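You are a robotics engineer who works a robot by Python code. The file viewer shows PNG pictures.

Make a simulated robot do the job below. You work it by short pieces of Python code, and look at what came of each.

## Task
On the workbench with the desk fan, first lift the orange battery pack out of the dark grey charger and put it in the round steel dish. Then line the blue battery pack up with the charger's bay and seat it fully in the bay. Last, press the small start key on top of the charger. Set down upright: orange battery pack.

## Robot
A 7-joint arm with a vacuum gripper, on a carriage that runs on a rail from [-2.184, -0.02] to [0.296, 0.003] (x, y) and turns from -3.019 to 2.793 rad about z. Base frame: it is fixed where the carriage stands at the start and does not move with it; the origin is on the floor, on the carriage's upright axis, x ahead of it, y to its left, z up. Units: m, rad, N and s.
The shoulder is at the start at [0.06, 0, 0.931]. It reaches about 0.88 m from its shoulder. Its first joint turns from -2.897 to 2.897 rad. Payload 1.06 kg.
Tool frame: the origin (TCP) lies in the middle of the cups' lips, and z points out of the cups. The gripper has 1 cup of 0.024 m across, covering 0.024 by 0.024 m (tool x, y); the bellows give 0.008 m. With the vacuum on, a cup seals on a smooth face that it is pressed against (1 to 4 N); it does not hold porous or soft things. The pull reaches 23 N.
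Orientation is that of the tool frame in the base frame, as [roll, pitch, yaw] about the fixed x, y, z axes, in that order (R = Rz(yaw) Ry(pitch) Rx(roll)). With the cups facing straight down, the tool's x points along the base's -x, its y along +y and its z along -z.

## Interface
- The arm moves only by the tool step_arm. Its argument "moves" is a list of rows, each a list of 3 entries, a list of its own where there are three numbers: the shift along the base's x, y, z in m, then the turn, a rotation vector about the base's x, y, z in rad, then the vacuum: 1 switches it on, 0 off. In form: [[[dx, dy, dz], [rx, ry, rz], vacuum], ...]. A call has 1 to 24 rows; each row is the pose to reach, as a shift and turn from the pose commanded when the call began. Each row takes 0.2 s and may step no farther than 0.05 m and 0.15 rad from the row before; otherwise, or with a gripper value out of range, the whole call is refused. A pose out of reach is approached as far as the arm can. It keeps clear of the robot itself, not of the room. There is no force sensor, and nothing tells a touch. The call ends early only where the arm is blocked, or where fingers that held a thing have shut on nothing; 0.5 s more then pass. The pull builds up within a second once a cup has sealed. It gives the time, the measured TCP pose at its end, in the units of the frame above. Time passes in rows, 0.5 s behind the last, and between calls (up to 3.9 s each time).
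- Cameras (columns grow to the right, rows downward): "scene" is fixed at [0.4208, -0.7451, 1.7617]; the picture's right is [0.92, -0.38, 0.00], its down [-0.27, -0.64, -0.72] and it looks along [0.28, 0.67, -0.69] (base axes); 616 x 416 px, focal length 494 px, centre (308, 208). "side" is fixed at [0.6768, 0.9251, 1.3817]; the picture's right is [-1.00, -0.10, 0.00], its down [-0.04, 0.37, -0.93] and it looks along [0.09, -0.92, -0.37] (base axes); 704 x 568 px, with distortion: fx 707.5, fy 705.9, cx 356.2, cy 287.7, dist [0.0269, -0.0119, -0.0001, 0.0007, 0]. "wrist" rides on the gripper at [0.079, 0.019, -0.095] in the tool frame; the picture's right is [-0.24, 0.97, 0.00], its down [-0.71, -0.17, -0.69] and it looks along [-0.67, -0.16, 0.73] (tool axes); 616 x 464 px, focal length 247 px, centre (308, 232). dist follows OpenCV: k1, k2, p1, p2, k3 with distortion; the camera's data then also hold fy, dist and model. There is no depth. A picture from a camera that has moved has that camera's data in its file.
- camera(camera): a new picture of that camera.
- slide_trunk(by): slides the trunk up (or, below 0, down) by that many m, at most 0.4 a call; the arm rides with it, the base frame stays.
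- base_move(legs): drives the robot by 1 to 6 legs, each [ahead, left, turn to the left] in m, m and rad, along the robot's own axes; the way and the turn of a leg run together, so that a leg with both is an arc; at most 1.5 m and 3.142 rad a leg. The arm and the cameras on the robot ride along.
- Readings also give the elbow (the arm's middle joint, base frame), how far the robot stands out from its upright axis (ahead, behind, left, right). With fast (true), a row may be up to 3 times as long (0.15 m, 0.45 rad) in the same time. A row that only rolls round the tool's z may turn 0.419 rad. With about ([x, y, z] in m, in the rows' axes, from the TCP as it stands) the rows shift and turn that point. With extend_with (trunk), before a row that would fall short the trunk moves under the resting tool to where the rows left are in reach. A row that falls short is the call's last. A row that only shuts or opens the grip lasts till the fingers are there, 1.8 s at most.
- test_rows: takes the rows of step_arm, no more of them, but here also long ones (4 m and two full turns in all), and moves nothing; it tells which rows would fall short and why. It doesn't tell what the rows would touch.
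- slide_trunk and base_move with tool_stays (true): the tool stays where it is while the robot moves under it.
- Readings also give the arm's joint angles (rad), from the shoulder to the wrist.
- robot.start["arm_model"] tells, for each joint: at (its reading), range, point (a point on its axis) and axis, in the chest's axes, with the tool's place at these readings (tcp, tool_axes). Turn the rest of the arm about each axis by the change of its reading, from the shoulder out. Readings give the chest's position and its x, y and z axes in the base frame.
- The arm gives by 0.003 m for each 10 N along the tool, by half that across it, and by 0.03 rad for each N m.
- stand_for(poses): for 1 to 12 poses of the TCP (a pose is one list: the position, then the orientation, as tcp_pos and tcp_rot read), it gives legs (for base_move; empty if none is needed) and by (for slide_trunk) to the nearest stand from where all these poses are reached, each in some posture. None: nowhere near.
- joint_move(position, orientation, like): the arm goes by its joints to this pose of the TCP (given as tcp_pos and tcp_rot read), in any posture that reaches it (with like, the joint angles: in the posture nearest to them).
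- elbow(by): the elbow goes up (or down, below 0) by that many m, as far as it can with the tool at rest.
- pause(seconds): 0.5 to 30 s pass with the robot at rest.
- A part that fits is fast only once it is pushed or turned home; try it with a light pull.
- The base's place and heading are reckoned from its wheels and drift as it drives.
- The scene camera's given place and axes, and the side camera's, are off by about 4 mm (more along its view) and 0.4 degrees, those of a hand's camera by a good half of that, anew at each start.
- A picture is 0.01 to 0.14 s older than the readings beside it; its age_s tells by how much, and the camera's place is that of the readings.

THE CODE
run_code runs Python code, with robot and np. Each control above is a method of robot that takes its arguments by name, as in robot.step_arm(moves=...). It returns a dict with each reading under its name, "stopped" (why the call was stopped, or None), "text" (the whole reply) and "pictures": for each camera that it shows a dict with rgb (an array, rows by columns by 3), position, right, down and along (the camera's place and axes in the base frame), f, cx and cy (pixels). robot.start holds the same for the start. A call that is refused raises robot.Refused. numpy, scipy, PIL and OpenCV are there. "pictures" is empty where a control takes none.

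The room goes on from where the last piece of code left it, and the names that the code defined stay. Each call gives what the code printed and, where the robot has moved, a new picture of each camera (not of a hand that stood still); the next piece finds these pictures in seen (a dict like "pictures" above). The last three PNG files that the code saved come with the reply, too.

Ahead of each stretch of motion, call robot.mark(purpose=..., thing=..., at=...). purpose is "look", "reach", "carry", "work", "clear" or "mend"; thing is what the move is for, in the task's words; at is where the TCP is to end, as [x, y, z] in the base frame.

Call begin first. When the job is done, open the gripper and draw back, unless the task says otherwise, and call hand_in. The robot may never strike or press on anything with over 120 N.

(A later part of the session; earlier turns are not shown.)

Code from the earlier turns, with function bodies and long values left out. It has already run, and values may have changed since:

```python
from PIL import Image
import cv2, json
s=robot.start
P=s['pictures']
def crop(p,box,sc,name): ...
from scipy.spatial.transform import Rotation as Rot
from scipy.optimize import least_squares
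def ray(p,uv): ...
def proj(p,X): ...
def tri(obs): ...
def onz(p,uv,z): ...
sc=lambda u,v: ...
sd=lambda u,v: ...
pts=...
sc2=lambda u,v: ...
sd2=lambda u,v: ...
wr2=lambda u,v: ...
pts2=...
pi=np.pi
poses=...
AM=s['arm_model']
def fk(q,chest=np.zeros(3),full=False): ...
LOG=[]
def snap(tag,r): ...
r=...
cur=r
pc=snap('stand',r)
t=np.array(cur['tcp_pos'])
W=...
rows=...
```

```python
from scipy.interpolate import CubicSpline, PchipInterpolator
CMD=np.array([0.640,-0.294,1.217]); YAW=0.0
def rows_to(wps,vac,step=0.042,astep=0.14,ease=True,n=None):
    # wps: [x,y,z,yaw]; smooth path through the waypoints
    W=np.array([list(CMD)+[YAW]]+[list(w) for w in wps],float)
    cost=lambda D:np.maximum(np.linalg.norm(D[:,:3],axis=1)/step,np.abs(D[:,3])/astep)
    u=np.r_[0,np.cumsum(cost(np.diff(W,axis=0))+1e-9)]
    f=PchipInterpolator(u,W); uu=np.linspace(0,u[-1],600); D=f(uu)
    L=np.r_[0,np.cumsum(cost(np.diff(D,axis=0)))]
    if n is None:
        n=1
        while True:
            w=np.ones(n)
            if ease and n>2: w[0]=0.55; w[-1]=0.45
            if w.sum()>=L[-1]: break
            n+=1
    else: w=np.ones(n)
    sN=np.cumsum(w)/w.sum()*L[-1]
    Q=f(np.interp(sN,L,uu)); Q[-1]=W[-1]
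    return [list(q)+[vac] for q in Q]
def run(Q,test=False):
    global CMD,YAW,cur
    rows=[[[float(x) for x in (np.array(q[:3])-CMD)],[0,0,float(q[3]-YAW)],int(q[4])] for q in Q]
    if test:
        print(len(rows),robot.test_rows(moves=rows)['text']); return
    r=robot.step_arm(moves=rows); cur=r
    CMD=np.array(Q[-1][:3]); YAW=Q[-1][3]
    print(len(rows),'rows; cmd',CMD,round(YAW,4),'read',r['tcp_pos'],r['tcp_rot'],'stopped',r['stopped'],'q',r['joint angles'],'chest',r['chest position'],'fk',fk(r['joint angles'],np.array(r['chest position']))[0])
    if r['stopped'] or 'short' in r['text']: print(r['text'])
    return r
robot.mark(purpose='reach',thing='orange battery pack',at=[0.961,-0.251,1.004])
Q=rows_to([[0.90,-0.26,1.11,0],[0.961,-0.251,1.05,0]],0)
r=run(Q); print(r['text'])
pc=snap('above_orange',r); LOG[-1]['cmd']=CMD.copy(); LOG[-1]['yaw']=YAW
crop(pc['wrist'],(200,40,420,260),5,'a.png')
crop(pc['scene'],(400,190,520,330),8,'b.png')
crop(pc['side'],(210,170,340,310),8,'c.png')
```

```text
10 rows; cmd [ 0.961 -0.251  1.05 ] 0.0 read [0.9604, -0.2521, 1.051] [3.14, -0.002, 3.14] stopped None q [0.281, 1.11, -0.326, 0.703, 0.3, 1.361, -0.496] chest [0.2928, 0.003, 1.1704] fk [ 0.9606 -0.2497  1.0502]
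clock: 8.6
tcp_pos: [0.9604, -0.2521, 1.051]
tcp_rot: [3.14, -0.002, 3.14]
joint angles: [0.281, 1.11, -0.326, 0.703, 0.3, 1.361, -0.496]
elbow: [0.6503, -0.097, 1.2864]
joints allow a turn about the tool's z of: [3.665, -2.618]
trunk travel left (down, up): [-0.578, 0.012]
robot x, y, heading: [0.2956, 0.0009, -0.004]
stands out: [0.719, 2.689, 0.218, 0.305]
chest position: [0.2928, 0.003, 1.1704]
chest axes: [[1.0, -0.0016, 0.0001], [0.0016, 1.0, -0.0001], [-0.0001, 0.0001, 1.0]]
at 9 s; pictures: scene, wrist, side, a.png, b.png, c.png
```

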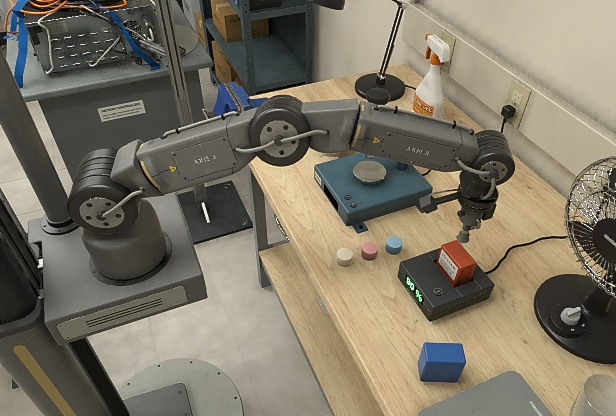

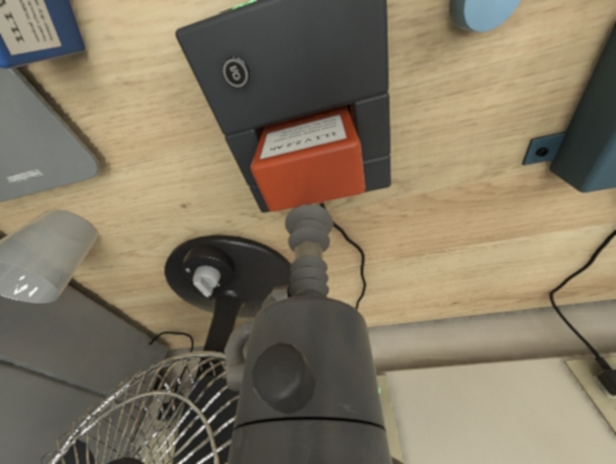

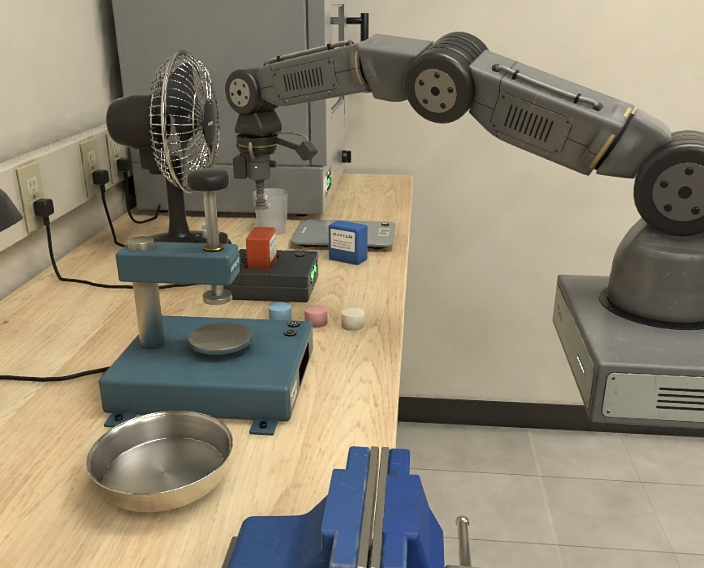

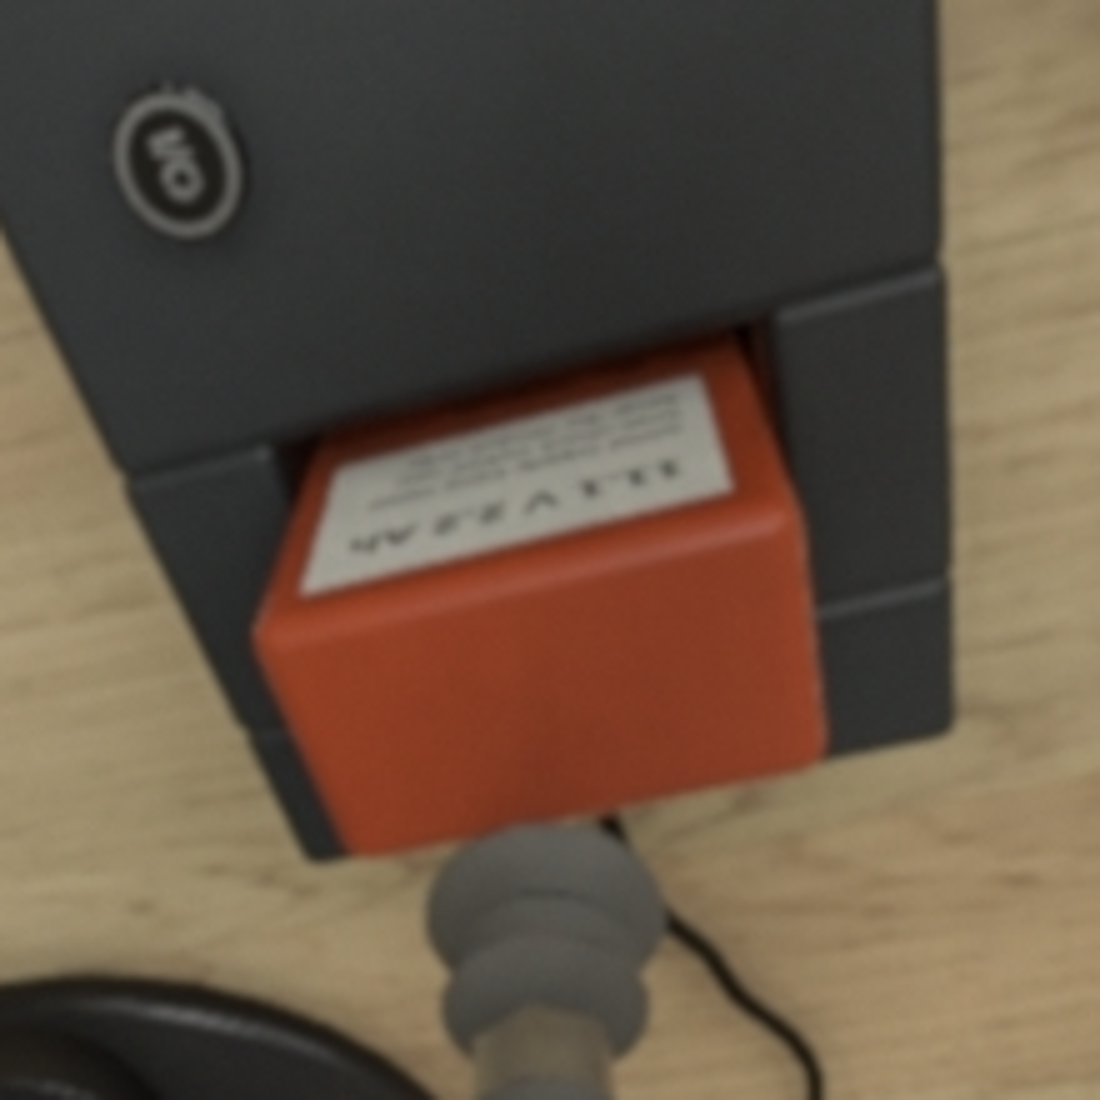

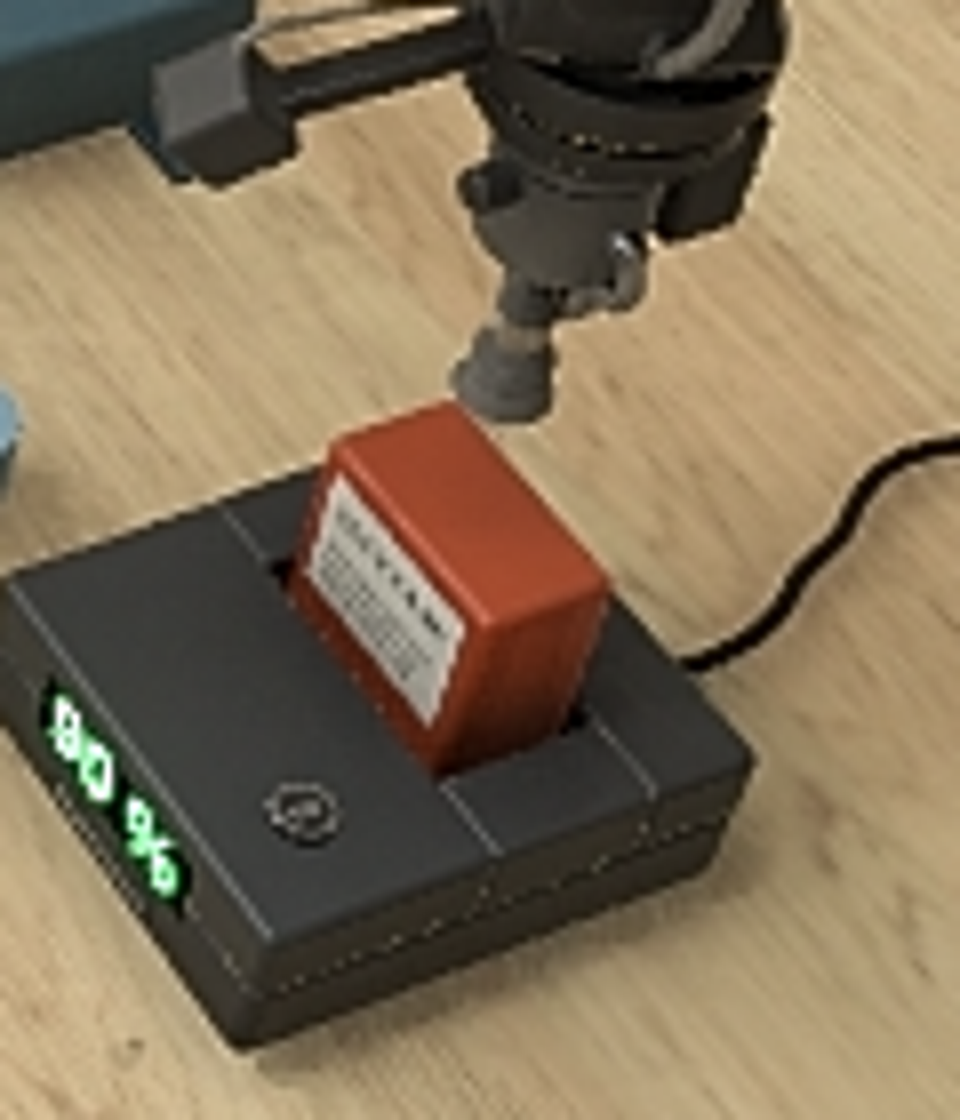

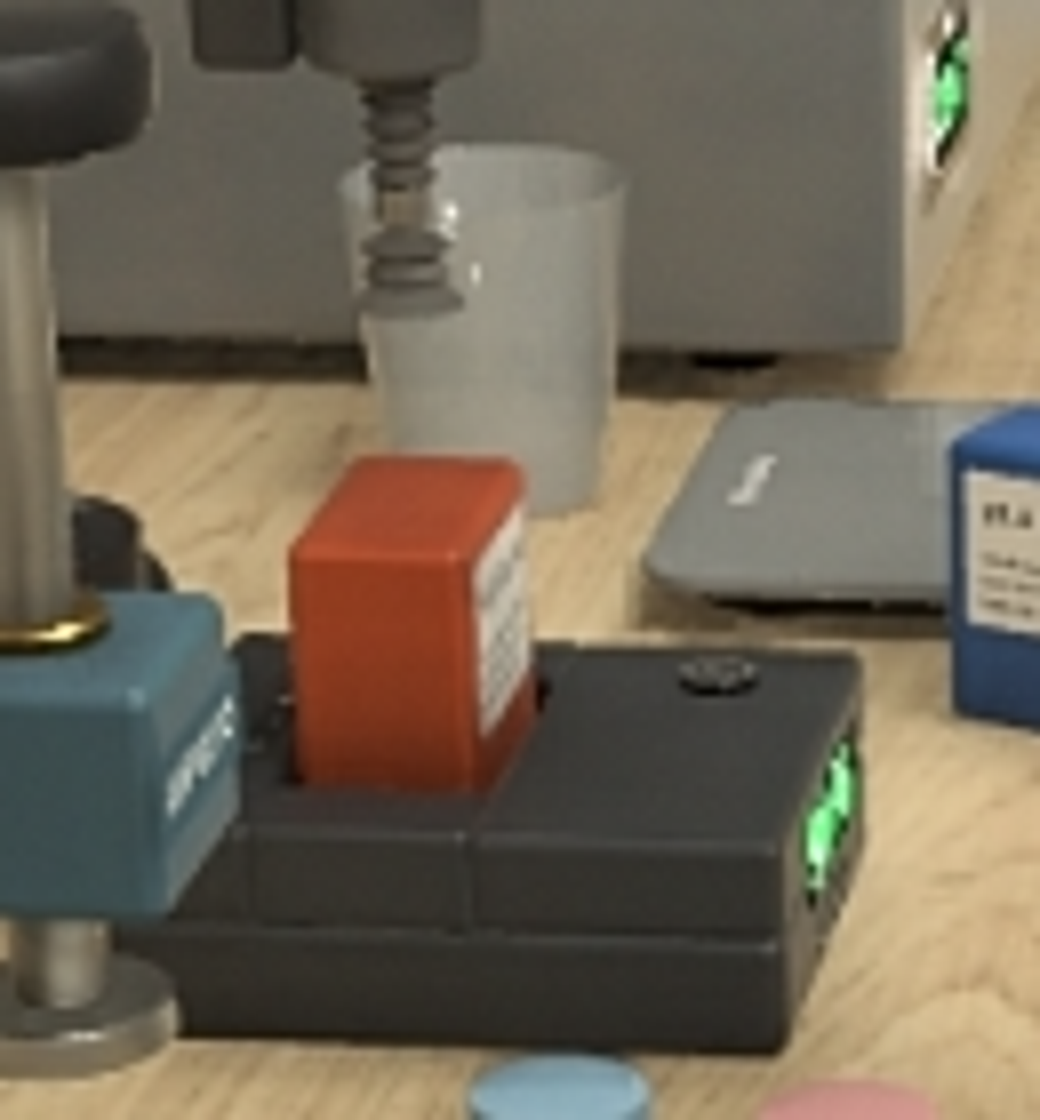

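```python
C=lambda x0,y0,k:(lambda u,v:(x0+u/k,y0+v/k))
s8=C(400,190,8);d8=C(210,170,8);wA=C(200,40,5);wS=C(240,120,5)
OBS=[]  # (point, cam, shot, uv, sigma)
def add(pt,cam,shot,uv,sg=0.4): OBS.append((pt,cam,shot,np.array(uv,float),sg))
for n,a,b,c,d in [('L1',(338,477),(474,574),(735,489),(703,691)),('L2',(467,623),(523,508),(298,599),(556,711)),('L3',(430,728),(530,668),(337,467),(543,633)),('L4',(308,578),(482,740),(700,373),(682,610)),('key',(302,810),(719,668),(178,165),(512,562))]:
    add(n,'scene',2,s8(*a));add(n,'side',2,d8(*b));add(n,'wrist',2,wA(*c));add(n,'wrist',1,wS(*d))
for k,(a,b,c) in pts2.items():
    sg=1.2 if k=='dishc' else 0.4
    add(k,'scene',0,sc2(*a),sg);add(k,'side',0,sd2(*b),sg)
    if c: add(k,'wrist',0,wr2(*c),0.7)
add('white','wrist',1,wS(1009,145));add('pink','wrist',1,wS(969,304));add('blue','wrist',1,wS(940,436))
add('bolt1','wrist',1,wS(1176,284),.6);add('bolt2','wrist',1,wS(1096,609),.6);add('bolt1','scene',0,sc2(355,784),.6);add('bolt2','scene',0,sc2(673,683),.6);add('bolt2','wrist',2,(543,152),1)
add('plate','wrist',1,(552.5,216),1)
CUP=[('scene',0,(120,306.9)),('side',0,(632.75,111)),('scene',1,(324.1,242.5)),('side',1,(450.75,109.7)),('scene',2,(462.75,238.1)),('side',2,(261.25,207.9))]
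LOG[0]['cmd']=np.array([0.347,-0.2966,1.2175]);LOG[1]['cmd']=np.array([0.640,-0.294,1.217]);LOG[0]['yaw']=LOG[1]['yaw']=0
camR=lambda p:np.array([p['right'],p['down'],p['along']]).T
toolR=lambda L:Rot.from_euler('xyz',L['rot']).as_matrix()
HE_R=Rot.from_matrix([toolR(L).T@camR(L['pics']['wrist']) for L in LOG]).mean().as_matrix()
for L in LOG: print(toolR(L).T@(L['pics']['wrist']['position']-L['tcp']), toolR(L).T@(L['pics']['wrist']['position']-L['cmd']),Rot.from_matrix(HE_R.T@toolR(L).T@camR(L['pics']['wrist'])).as_rotvec())
HE_t=np.array([0.079,0.019,-0.095])
def mk(p,pos,R):
    q={k:v for k,v in p.items()};q['position']=pos;q['right'],q['down'],q['along']=R.T;return q
def BA(verbose=True):
    names=sorted({o[0] for o in OBS});ns=len(LOG)
    X0=np.array([tri([(LOG[o[2]]['pics'][o[1]],o[3]) for o in OBS if o[0]==n])[0] for n in names])
    def unpack(x):
        cams={}
        for i,c in enumerate(('scene','side')):
            cams[c]=mk(P[c],P[c]['position']+x[6*i:6*i+3],Rot.from_rotvec(x[6*i+3:6*i+6]).as_matrix()@Rot.from_matrix(camR(P[c])).as_matrix())
        ht=HE_t+x[12:15];hR=Rot.from_rotvec(x[15:18]).as_matrix()@HE_R
        cams['he']=mk(P['wrist'],ht,hR);T=[]
        for i,L in enumerate(LOG):
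            e=x[18+6*i:24+6*i];t=L.get('best',0.6*L['cmd']+0.4*L['tcp'])+e[:3];R=Rot.from_rotvec(e[3:]).as_matrix()@toolR(L);T.append((t,R))
            cams[i]=mk(L['pics']['wrist'],t+R@ht,R@hR)
        return cams,T,dict(zip(names,x[18+6*ns:].reshape(-1,3)))
    def res(x,pr=False):
        cams,T,X=unpack(x);r=[]
        for n,c,i,uv,sg in OBS:
            e=proj(cams[i if c=='wrist' else c],X[n])[0]-uv;r+=list(e/sg)
            if pr and np.abs(e/sg).max()>1.8:print(n,c,i,e)
        for c,i,uv in CUP:
            e=proj(cams[c],T[i][0])[0]-uv;r+=list(e/0.35)
            if pr:print('cup',c,i,e)
        a=np.linspace(0,2*pi,120);rim=proj(cams['he'],np.c_[0.012*np.cos(a),0.012*np.sin(a),0*a])
        e=np.array([rim[:,0].min()-285.5,rim[:,0].max()-333.3,rim[:,1].min()-204.7]);r+=list(e/0.4)
        if pr:print('rim',e)
        for i in range(2): r+=list(x[6*i:6*i+3]/0.004)+list(x[6*i+3:6*i+6]/0.006)
        r+=list(x[12:15]/0.002)+list(x[15:18]/0.003)
        for i in range(ns): r+=list(x[18+6*i:21+6*i]/(0.002 if i==0 else 0.0006))+list(x[21+6*i:24+6*i]/0.002)
        return np.array(r)
    so=least_squares(res,np.r_[np.zeros(18+6*ns),X0.ravel()],x_scale=0.003,loss='soft_l1',f_scale=2)
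    if verbose: res(so.x,True);print('cost',so.cost,len(so.fun)-len(so.x));print(so.x[:18+6*ns].reshape(-1,6))
    return unpack(so.x)
cams,T,X=BA()
for k,v in X.items():print(k,v)
for k,(a,b) in pts.items():
    print(k,*tri([(cams['scene'],sc(*a)),(cams['side'],sd(*b))]))
```

```text
[ 0.0798  0.0196 -0.0969] [ 0.0794  0.0197 -0.0963] [-0.0004  0.0026 -0.0002]
[ 0.0788  0.0211 -0.0952] [ 0.0788  0.02   -0.0951] [-0.001  -0.0012 -0.0008]
[ 0.0792  0.0206 -0.0949] [ 0.0798  0.0195 -0.0959] [ 0.0014 -0.0014  0.001 ]
L1 scene 2 [-0.1589 -0.8542]
L1 wrist 1 [-0.2834 -0.8503]
L2 side 2 [-0.3271 -1.1982]
L4 scene 2 [-0.2349 -0.8255]
pink scene 0 [0.0755 0.9023]
cup scene 0 [ 0.0851 -0.1266]
cup side 0 [ 0.0297 -0.0343]
cup scene 1 [-0.0742 -0.0203]
cup side 1 [-0.034   0.0076]
cup scene 2 [-0.2838  0.236 ]
cup side 2 [0.3071 0.0313]
rim [ 0.3383 -0.3279  0.1243]
cost 31.441454545859767 71
[[ 0.0048  0.0053 -0.001  -0.0054 -0.0027 -0.0007]
 [-0.0002  0.001   0.0009  0.0014  0.0002  0.0004]
 [ 0.0022 -0.0005  0.0004 -0.0019 -0.0001  0.    ]
 [-0.0011 -0.0002  0.0004  0.0007 -0.0017  0.0007]
 [ 0.0001  0.     -0.0001  0.0005  0.0003 -0.0005]
 [-0.0001 -0.0001  0.     -0.0004  0.001  -0.0001]]
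L1 [ 0.944  -0.2239  0.9981]
L2 [ 0.9451 -0.2802  0.9974]
L3 [ 0.9442 -0.2797  0.9568]
L4 [ 0.9433 -0.2241  0.9583]
blue [ 0.9048 -0.1131  0.9241]
bolt1 [ 0.8656 -0.0277  0.9075]
bolt2 [ 1.0459 -0.0256  0.9062]
btn1 [0.8592 0.0376 0.9522]
btn2 [0.8593 0.0087 0.9527]
dishc [0.9465 0.313  0.9108]
key [ 0.9023 -0.2869  0.9549]
pink [ 0.8449 -0.1079  0.9232]
plate [0.9437 0.0902 0.9658]
white [ 0.7851 -0.1014  0.923 ]
o-+ [ 0.9437 -0.2192  1.0029] [0.0005, 0.0005]
o++ [ 0.9825 -0.2166  1.0032] [0.0002, 0.0002]
o+- [ 0.9837 -0.2855  1.0046] [0.0005, 0.0005]
o-- [ 0.9444 -0.2861  1.0046] [0.0012, 0.0012]
key [ 0.9016 -0.2876  0.9545] [0.0004, 0.0004]
ch-+ [ 0.8723 -0.1905  0.9501] [0.0007, 0.0007]
ch-- [ 0.8739 -0.3172  0.9499] [0.0003, 0.0003]
ch-+b [ 0.873  -0.1899  0.9025] [0.0001, 0.0001]
b1 [ 0.8046 -0.3845  0.9738] [0.0003, 0.0003]
b2 [ 0.8657 -0.4119  0.9735] [0.0004, 0.0004]
b3 [ 0.8503 -0.4468  0.973 ] [0.0002, 0.0002]
b4 [ 0.7884 -0.4195  0.9738] [0.0004, 0.0004]
at 9 s; pictures: none, as the robot has not moved
```

```python
def boxedges(c,sz,yaw,R=None):
    # c: top centre
    R=Rot.from_euler('z',yaw).as_matrix() if R is None else R
    V=np.array([[a*sz[0]/2,b*sz[1]/2,-h*sz[2]] for h in(0,1) for a,b in((-1,-1),(1,-1),(1,1),(-1,1))])@R.T+np.array(c)
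    E=[(i,(i+1)%4) for i in range(4)]+([(4+i,4+(i+1)%4) for i in range(4)]+[(i,i+4) for i in range(4)] if sz[2]>0 else [])
    return [V[list(e)] for e in E]
def overlay(rgb,cam,box,k,lines,name,gam=1.0):
    a=(255*(np.asarray(rgb)/255.)**gam).astype(np.uint8)
    im=Image.fromarray(a).crop(box);im=np.array(im.resize((im.width*k,im.height*k),Image.BICUBIC))
    for l in lines:
        uv=(proj(cam,l)-np.array(box[:2]))*k-0.5
        cv2.polylines(im,[np.round(uv*16).astype(np.int32)],False,(0,255,0),1,cv2.LINE_AA,4)
    Image.fromarray(im).save(name)
for uv in [(253,632),(802,510),(830,756),(347,860)]: print(onz(cams[2],wA(*uv),1.0025))
for uv in [(128,478),(272,442),(775,315),(943,265),(952,572),(247,733),(955,733),(308,865)]: print('ch',onz(cams[2],wA(*uv),0.950))
E=boxedges([0.9642,-0.2518,1.0035],[0.040,0.070,0.053],0.02)
overlay(pc['wrist']['rgb'],cams[2],(200,40,420,260),5,E,'a.png')
overlay(pc['scene']['rgb'],cams['scene'],(420,220,500,310),10,E,'b.png')
overlay(pc['side']['rgb'],cams['side'],(220,200,320,300),10,E,'c.png')
```

```text
[ 0.9458 -0.2859  1.0025]
[ 0.9464 -0.2168  1.0025]
[ 0.9821 -0.2163  1.0025]
[ 0.9834 -0.2869  1.0025]
ch [ 0.9403 -0.3142  0.95  ]
ch [ 0.9405 -0.2899  0.95  ]
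ch [ 0.9408 -0.2119  0.95  ]
ch [ 0.9399 -0.1879  0.95  ]
ch [ 0.9876 -0.1874  0.95  ]
ch [ 0.9889 -0.3144  0.95  ]
ch [ 1.0201 -0.1873  0.95  ]
ch [ 1.0209 -0.3148  0.95  ]
at 9 s; pictures: a.png, b.png, c.png
```

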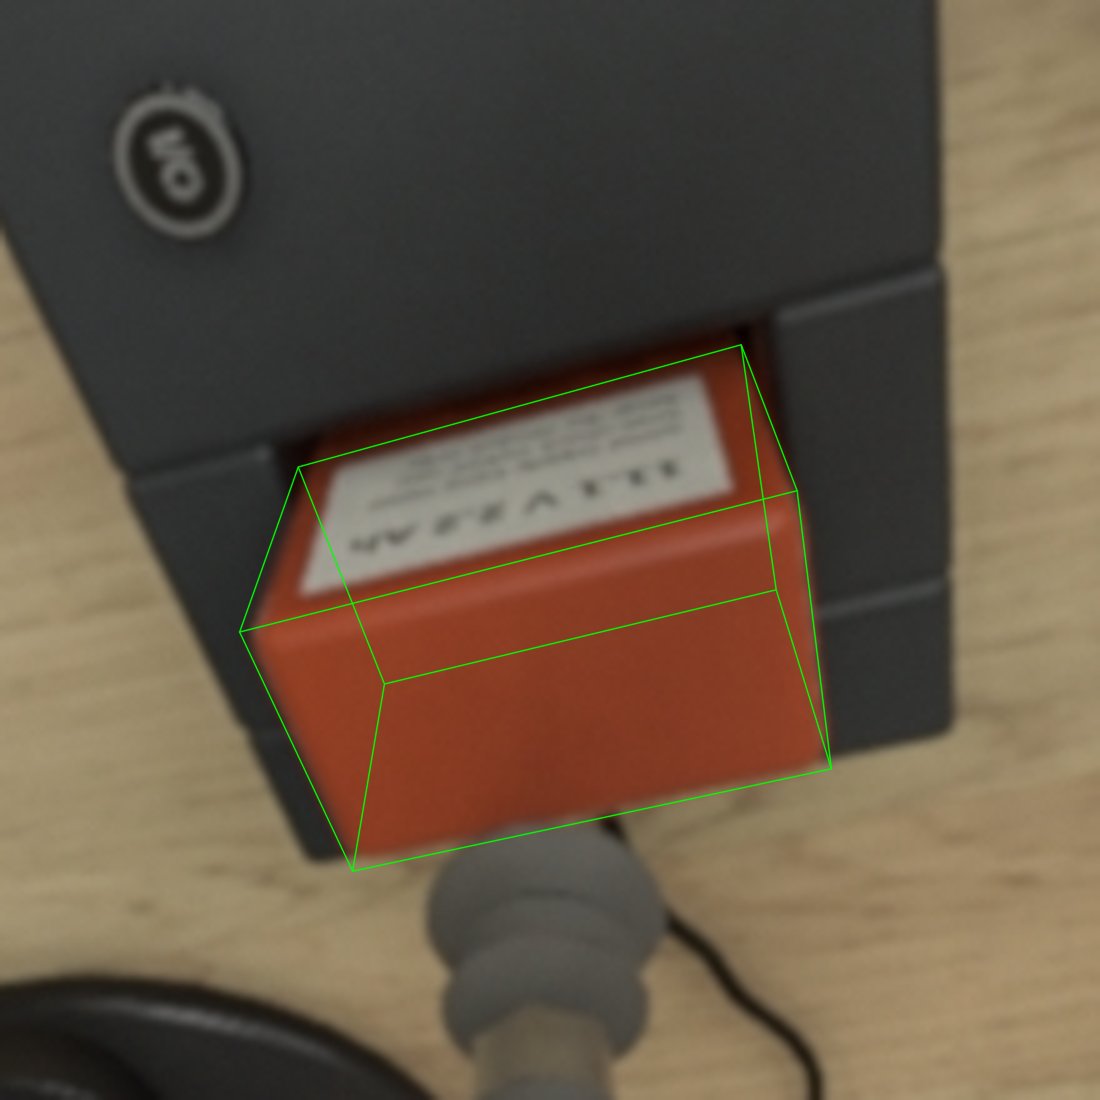

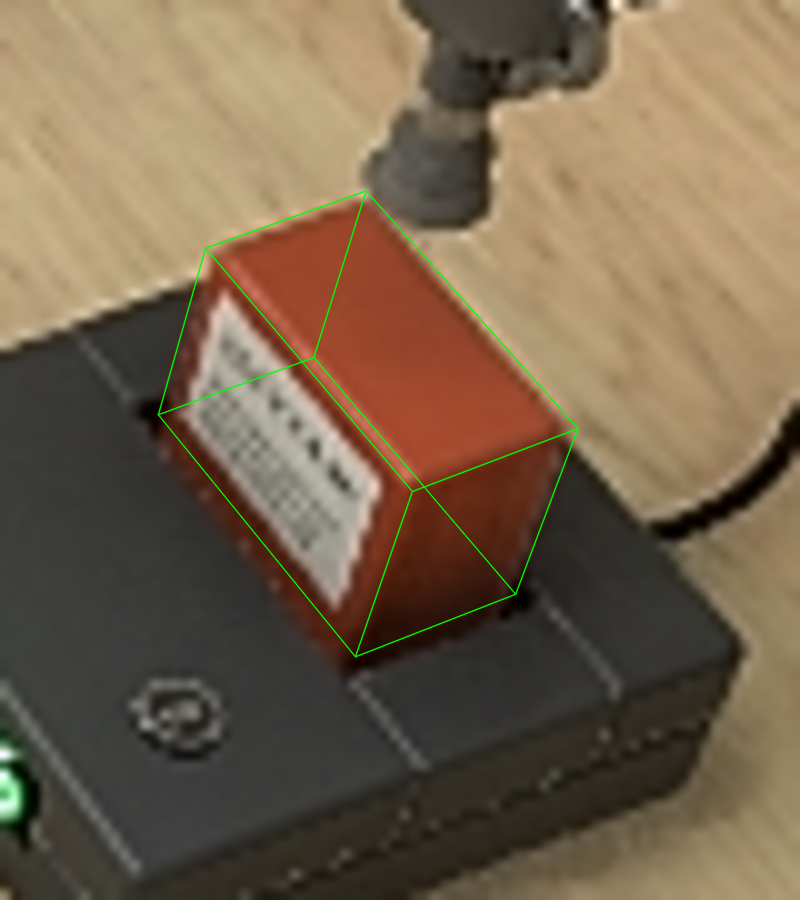

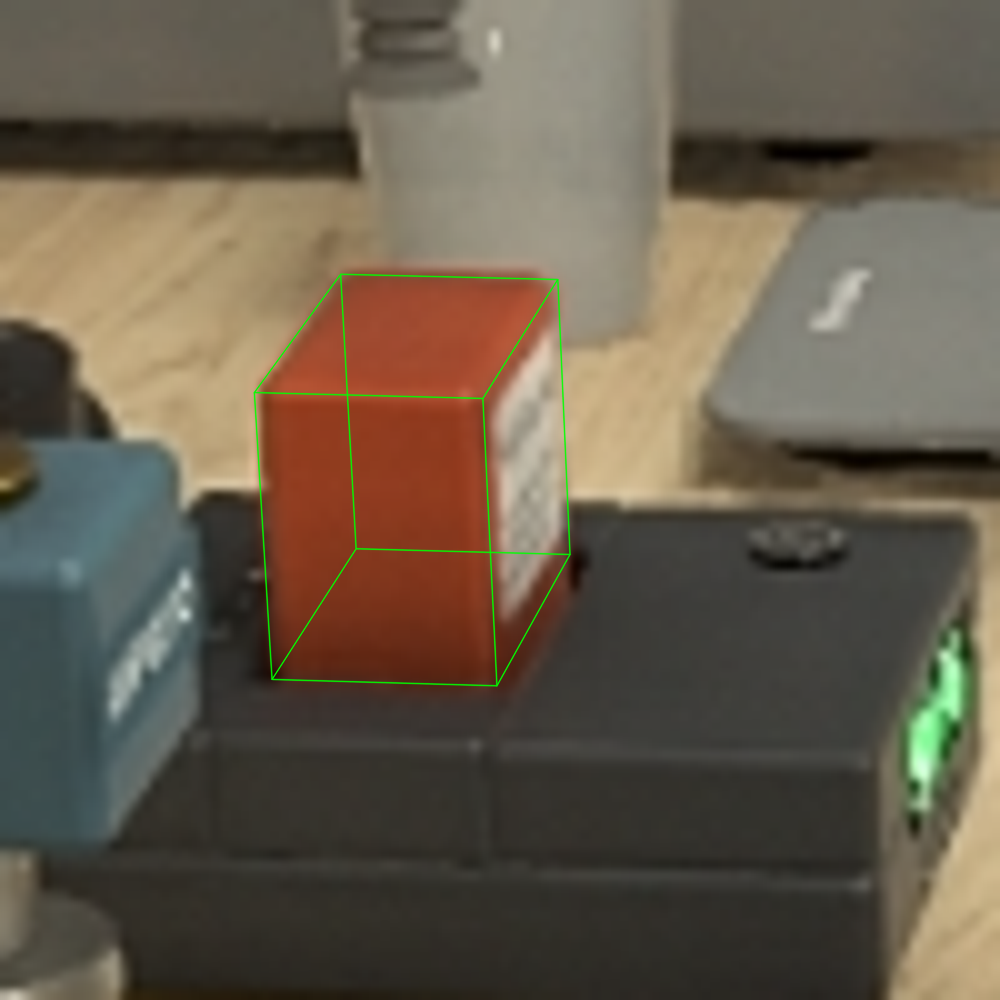

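```python
def snapc(tag):
    p=snap(tag,cur);LOG[-1]['cmd']=CMD.copy();LOG[-1]['yaw']=YAW;print('shot',len(LOG)-1);return p
robot.mark(purpose='reach',thing='orange battery pack',at=[0.9642,-0.2512,0.9995])
x,y=0.9642,-0.2512
Q=[[0.9635,y,1.028,0,0],[x,y,1.012,0,0],[x,y,1.004,0,1],[x,y,0.9995,0,1]]
r=run(Q);print(r['text'])
pc=snapc('orange_grip')
crop(pc['wrist'],(200,80,420,300),5,'a.png')
crop(pc['side'],(210,170,340,310),8,'c.png')
```

```text
4 rows; cmd [ 0.9642 -0.2512  0.9995] 0 read [0.9632, -0.2515, 1.0045] [3.14, 0.0, 3.14] stopped None q [0.284, 1.176, -0.314, 0.709, 0.304, 1.286, -0.496] chest [0.2922, 0.0034, 1.1704] fk [ 0.9637 -0.2503  1.0041]
clock: 9.8
tcp_pos: [0.9632, -0.2515, 1.0045]
tcp_rot: [3.14, 0.0, 3.14]
joint angles: [0.284, 1.176, -0.314, 0.709, 0.304, 1.286, -0.496]
elbow: [0.6558, -0.0978, 1.2658]
joints allow a turn about the tool's z of: [3.665, -2.618]
trunk travel left (down, up): [-0.578, 0.012]
robot x, y, heading: [0.2956, 0.0009, -0.004]
stands out: [0.722, 2.689, 0.218, 0.305]
chest position: [0.2922, 0.0034, 1.1704]
chest axes: [[1.0, -0.0016, 0.0005], [0.0016, 1.0, -0.0002], [-0.0005, 0.0002, 1.0]]
shot 3
at 10 s; pictures: scene, wrist, side, a.png, c.png
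```

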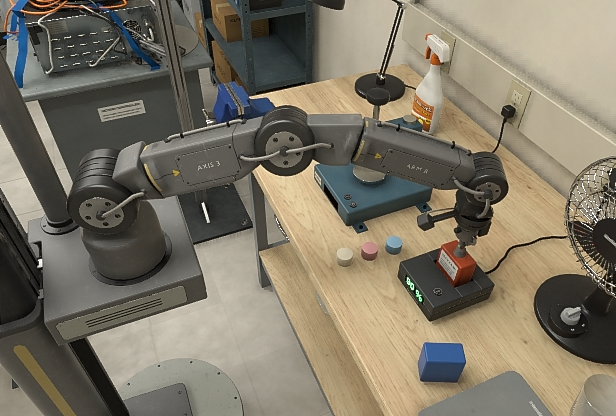

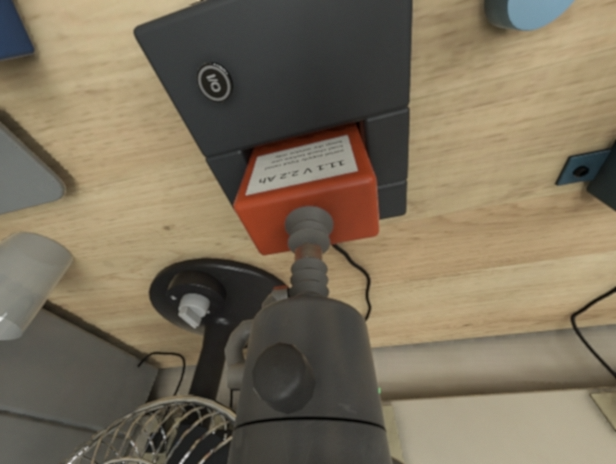

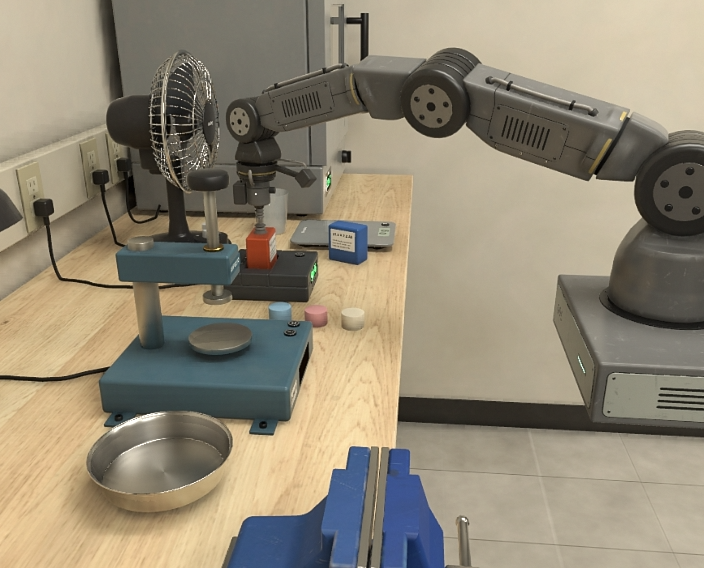

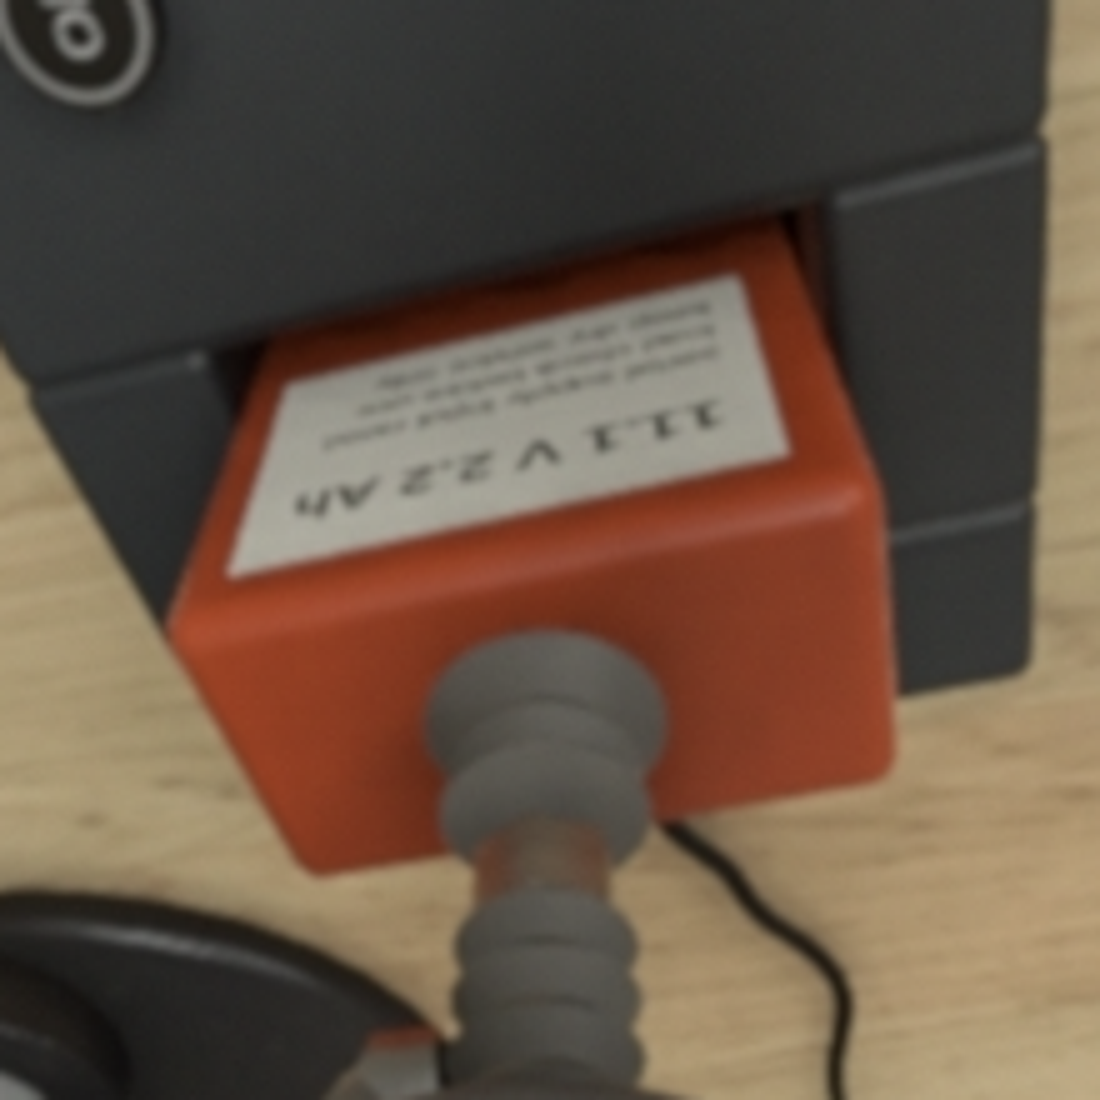

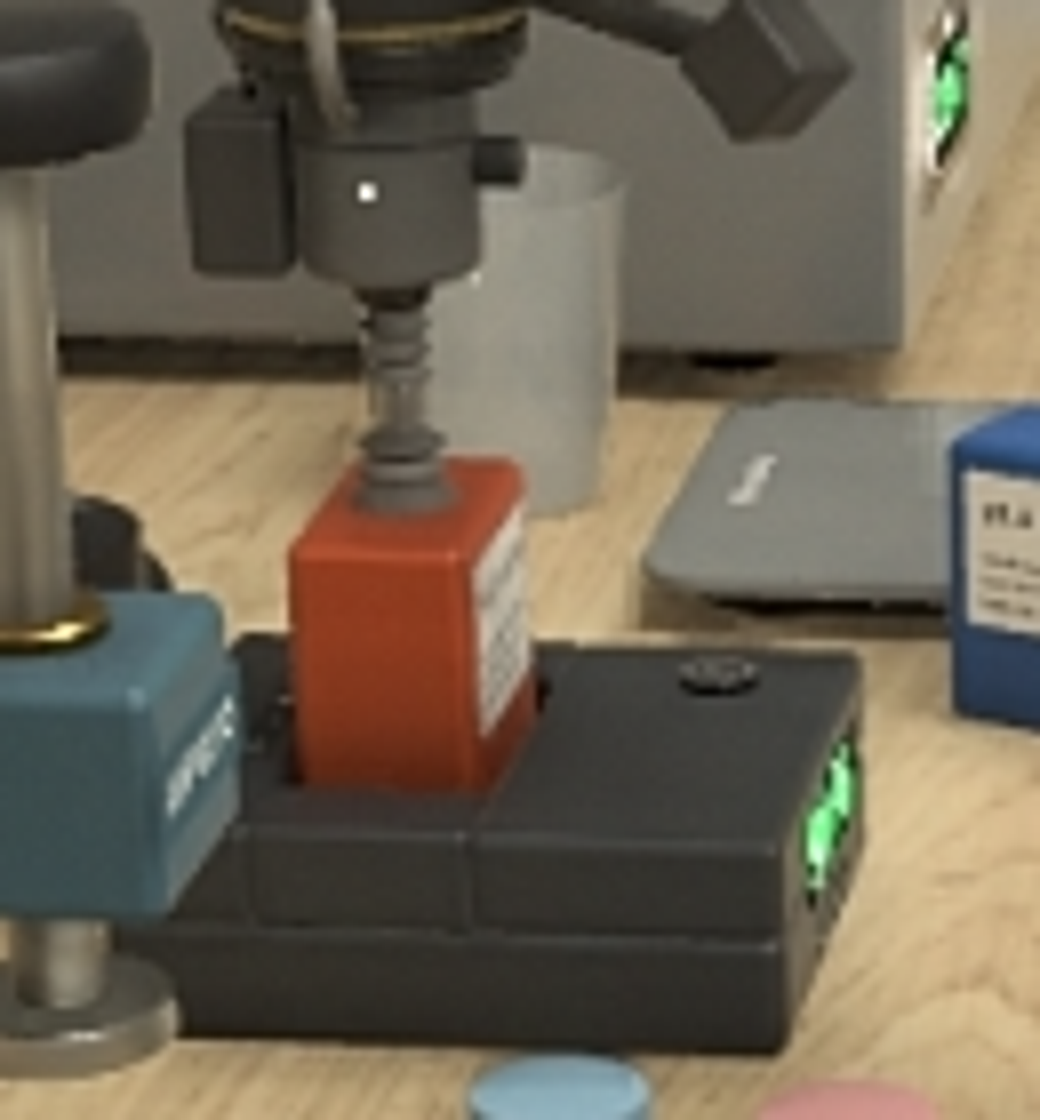

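```python
LOG[3]['best']=np.array([0.9637,-0.2512,1.0043])
robot.mark(purpose='carry',thing='orange battery pack',at=[0.944,0.312,0.98])
Q=[[x,y,z,0,1] for z in (1.001,1.004,1.010,1.020,1.035,1.055,1.07)]
r=run(Q)
pc=snapc('orange_lifted')
overlay(pc['wrist']['rgb'],None,(200,40,420,280),5,[],'a.png',0.6)
crop(pc['scene'],(400,190,520,330),8,'b.png')
crop(pc['side'],(210,170,340,310),8,'c.png')
```

```text
7 rows; cmd [ 0.9642 -0.2512  1.07  ] 0 read [0.9637, -0.2511, 1.0717] [3.14, -0.004, 3.14] stopped None q [0.297, 1.121, -0.314, 0.618, 0.286, 1.431, -0.478] chest [0.2931, 0.0025, 1.1698] fk [ 0.9641 -0.2514  1.07  ]
shot 4
at 12 s; pictures: scene, wrist, side, a.png, b.png, c.png
```

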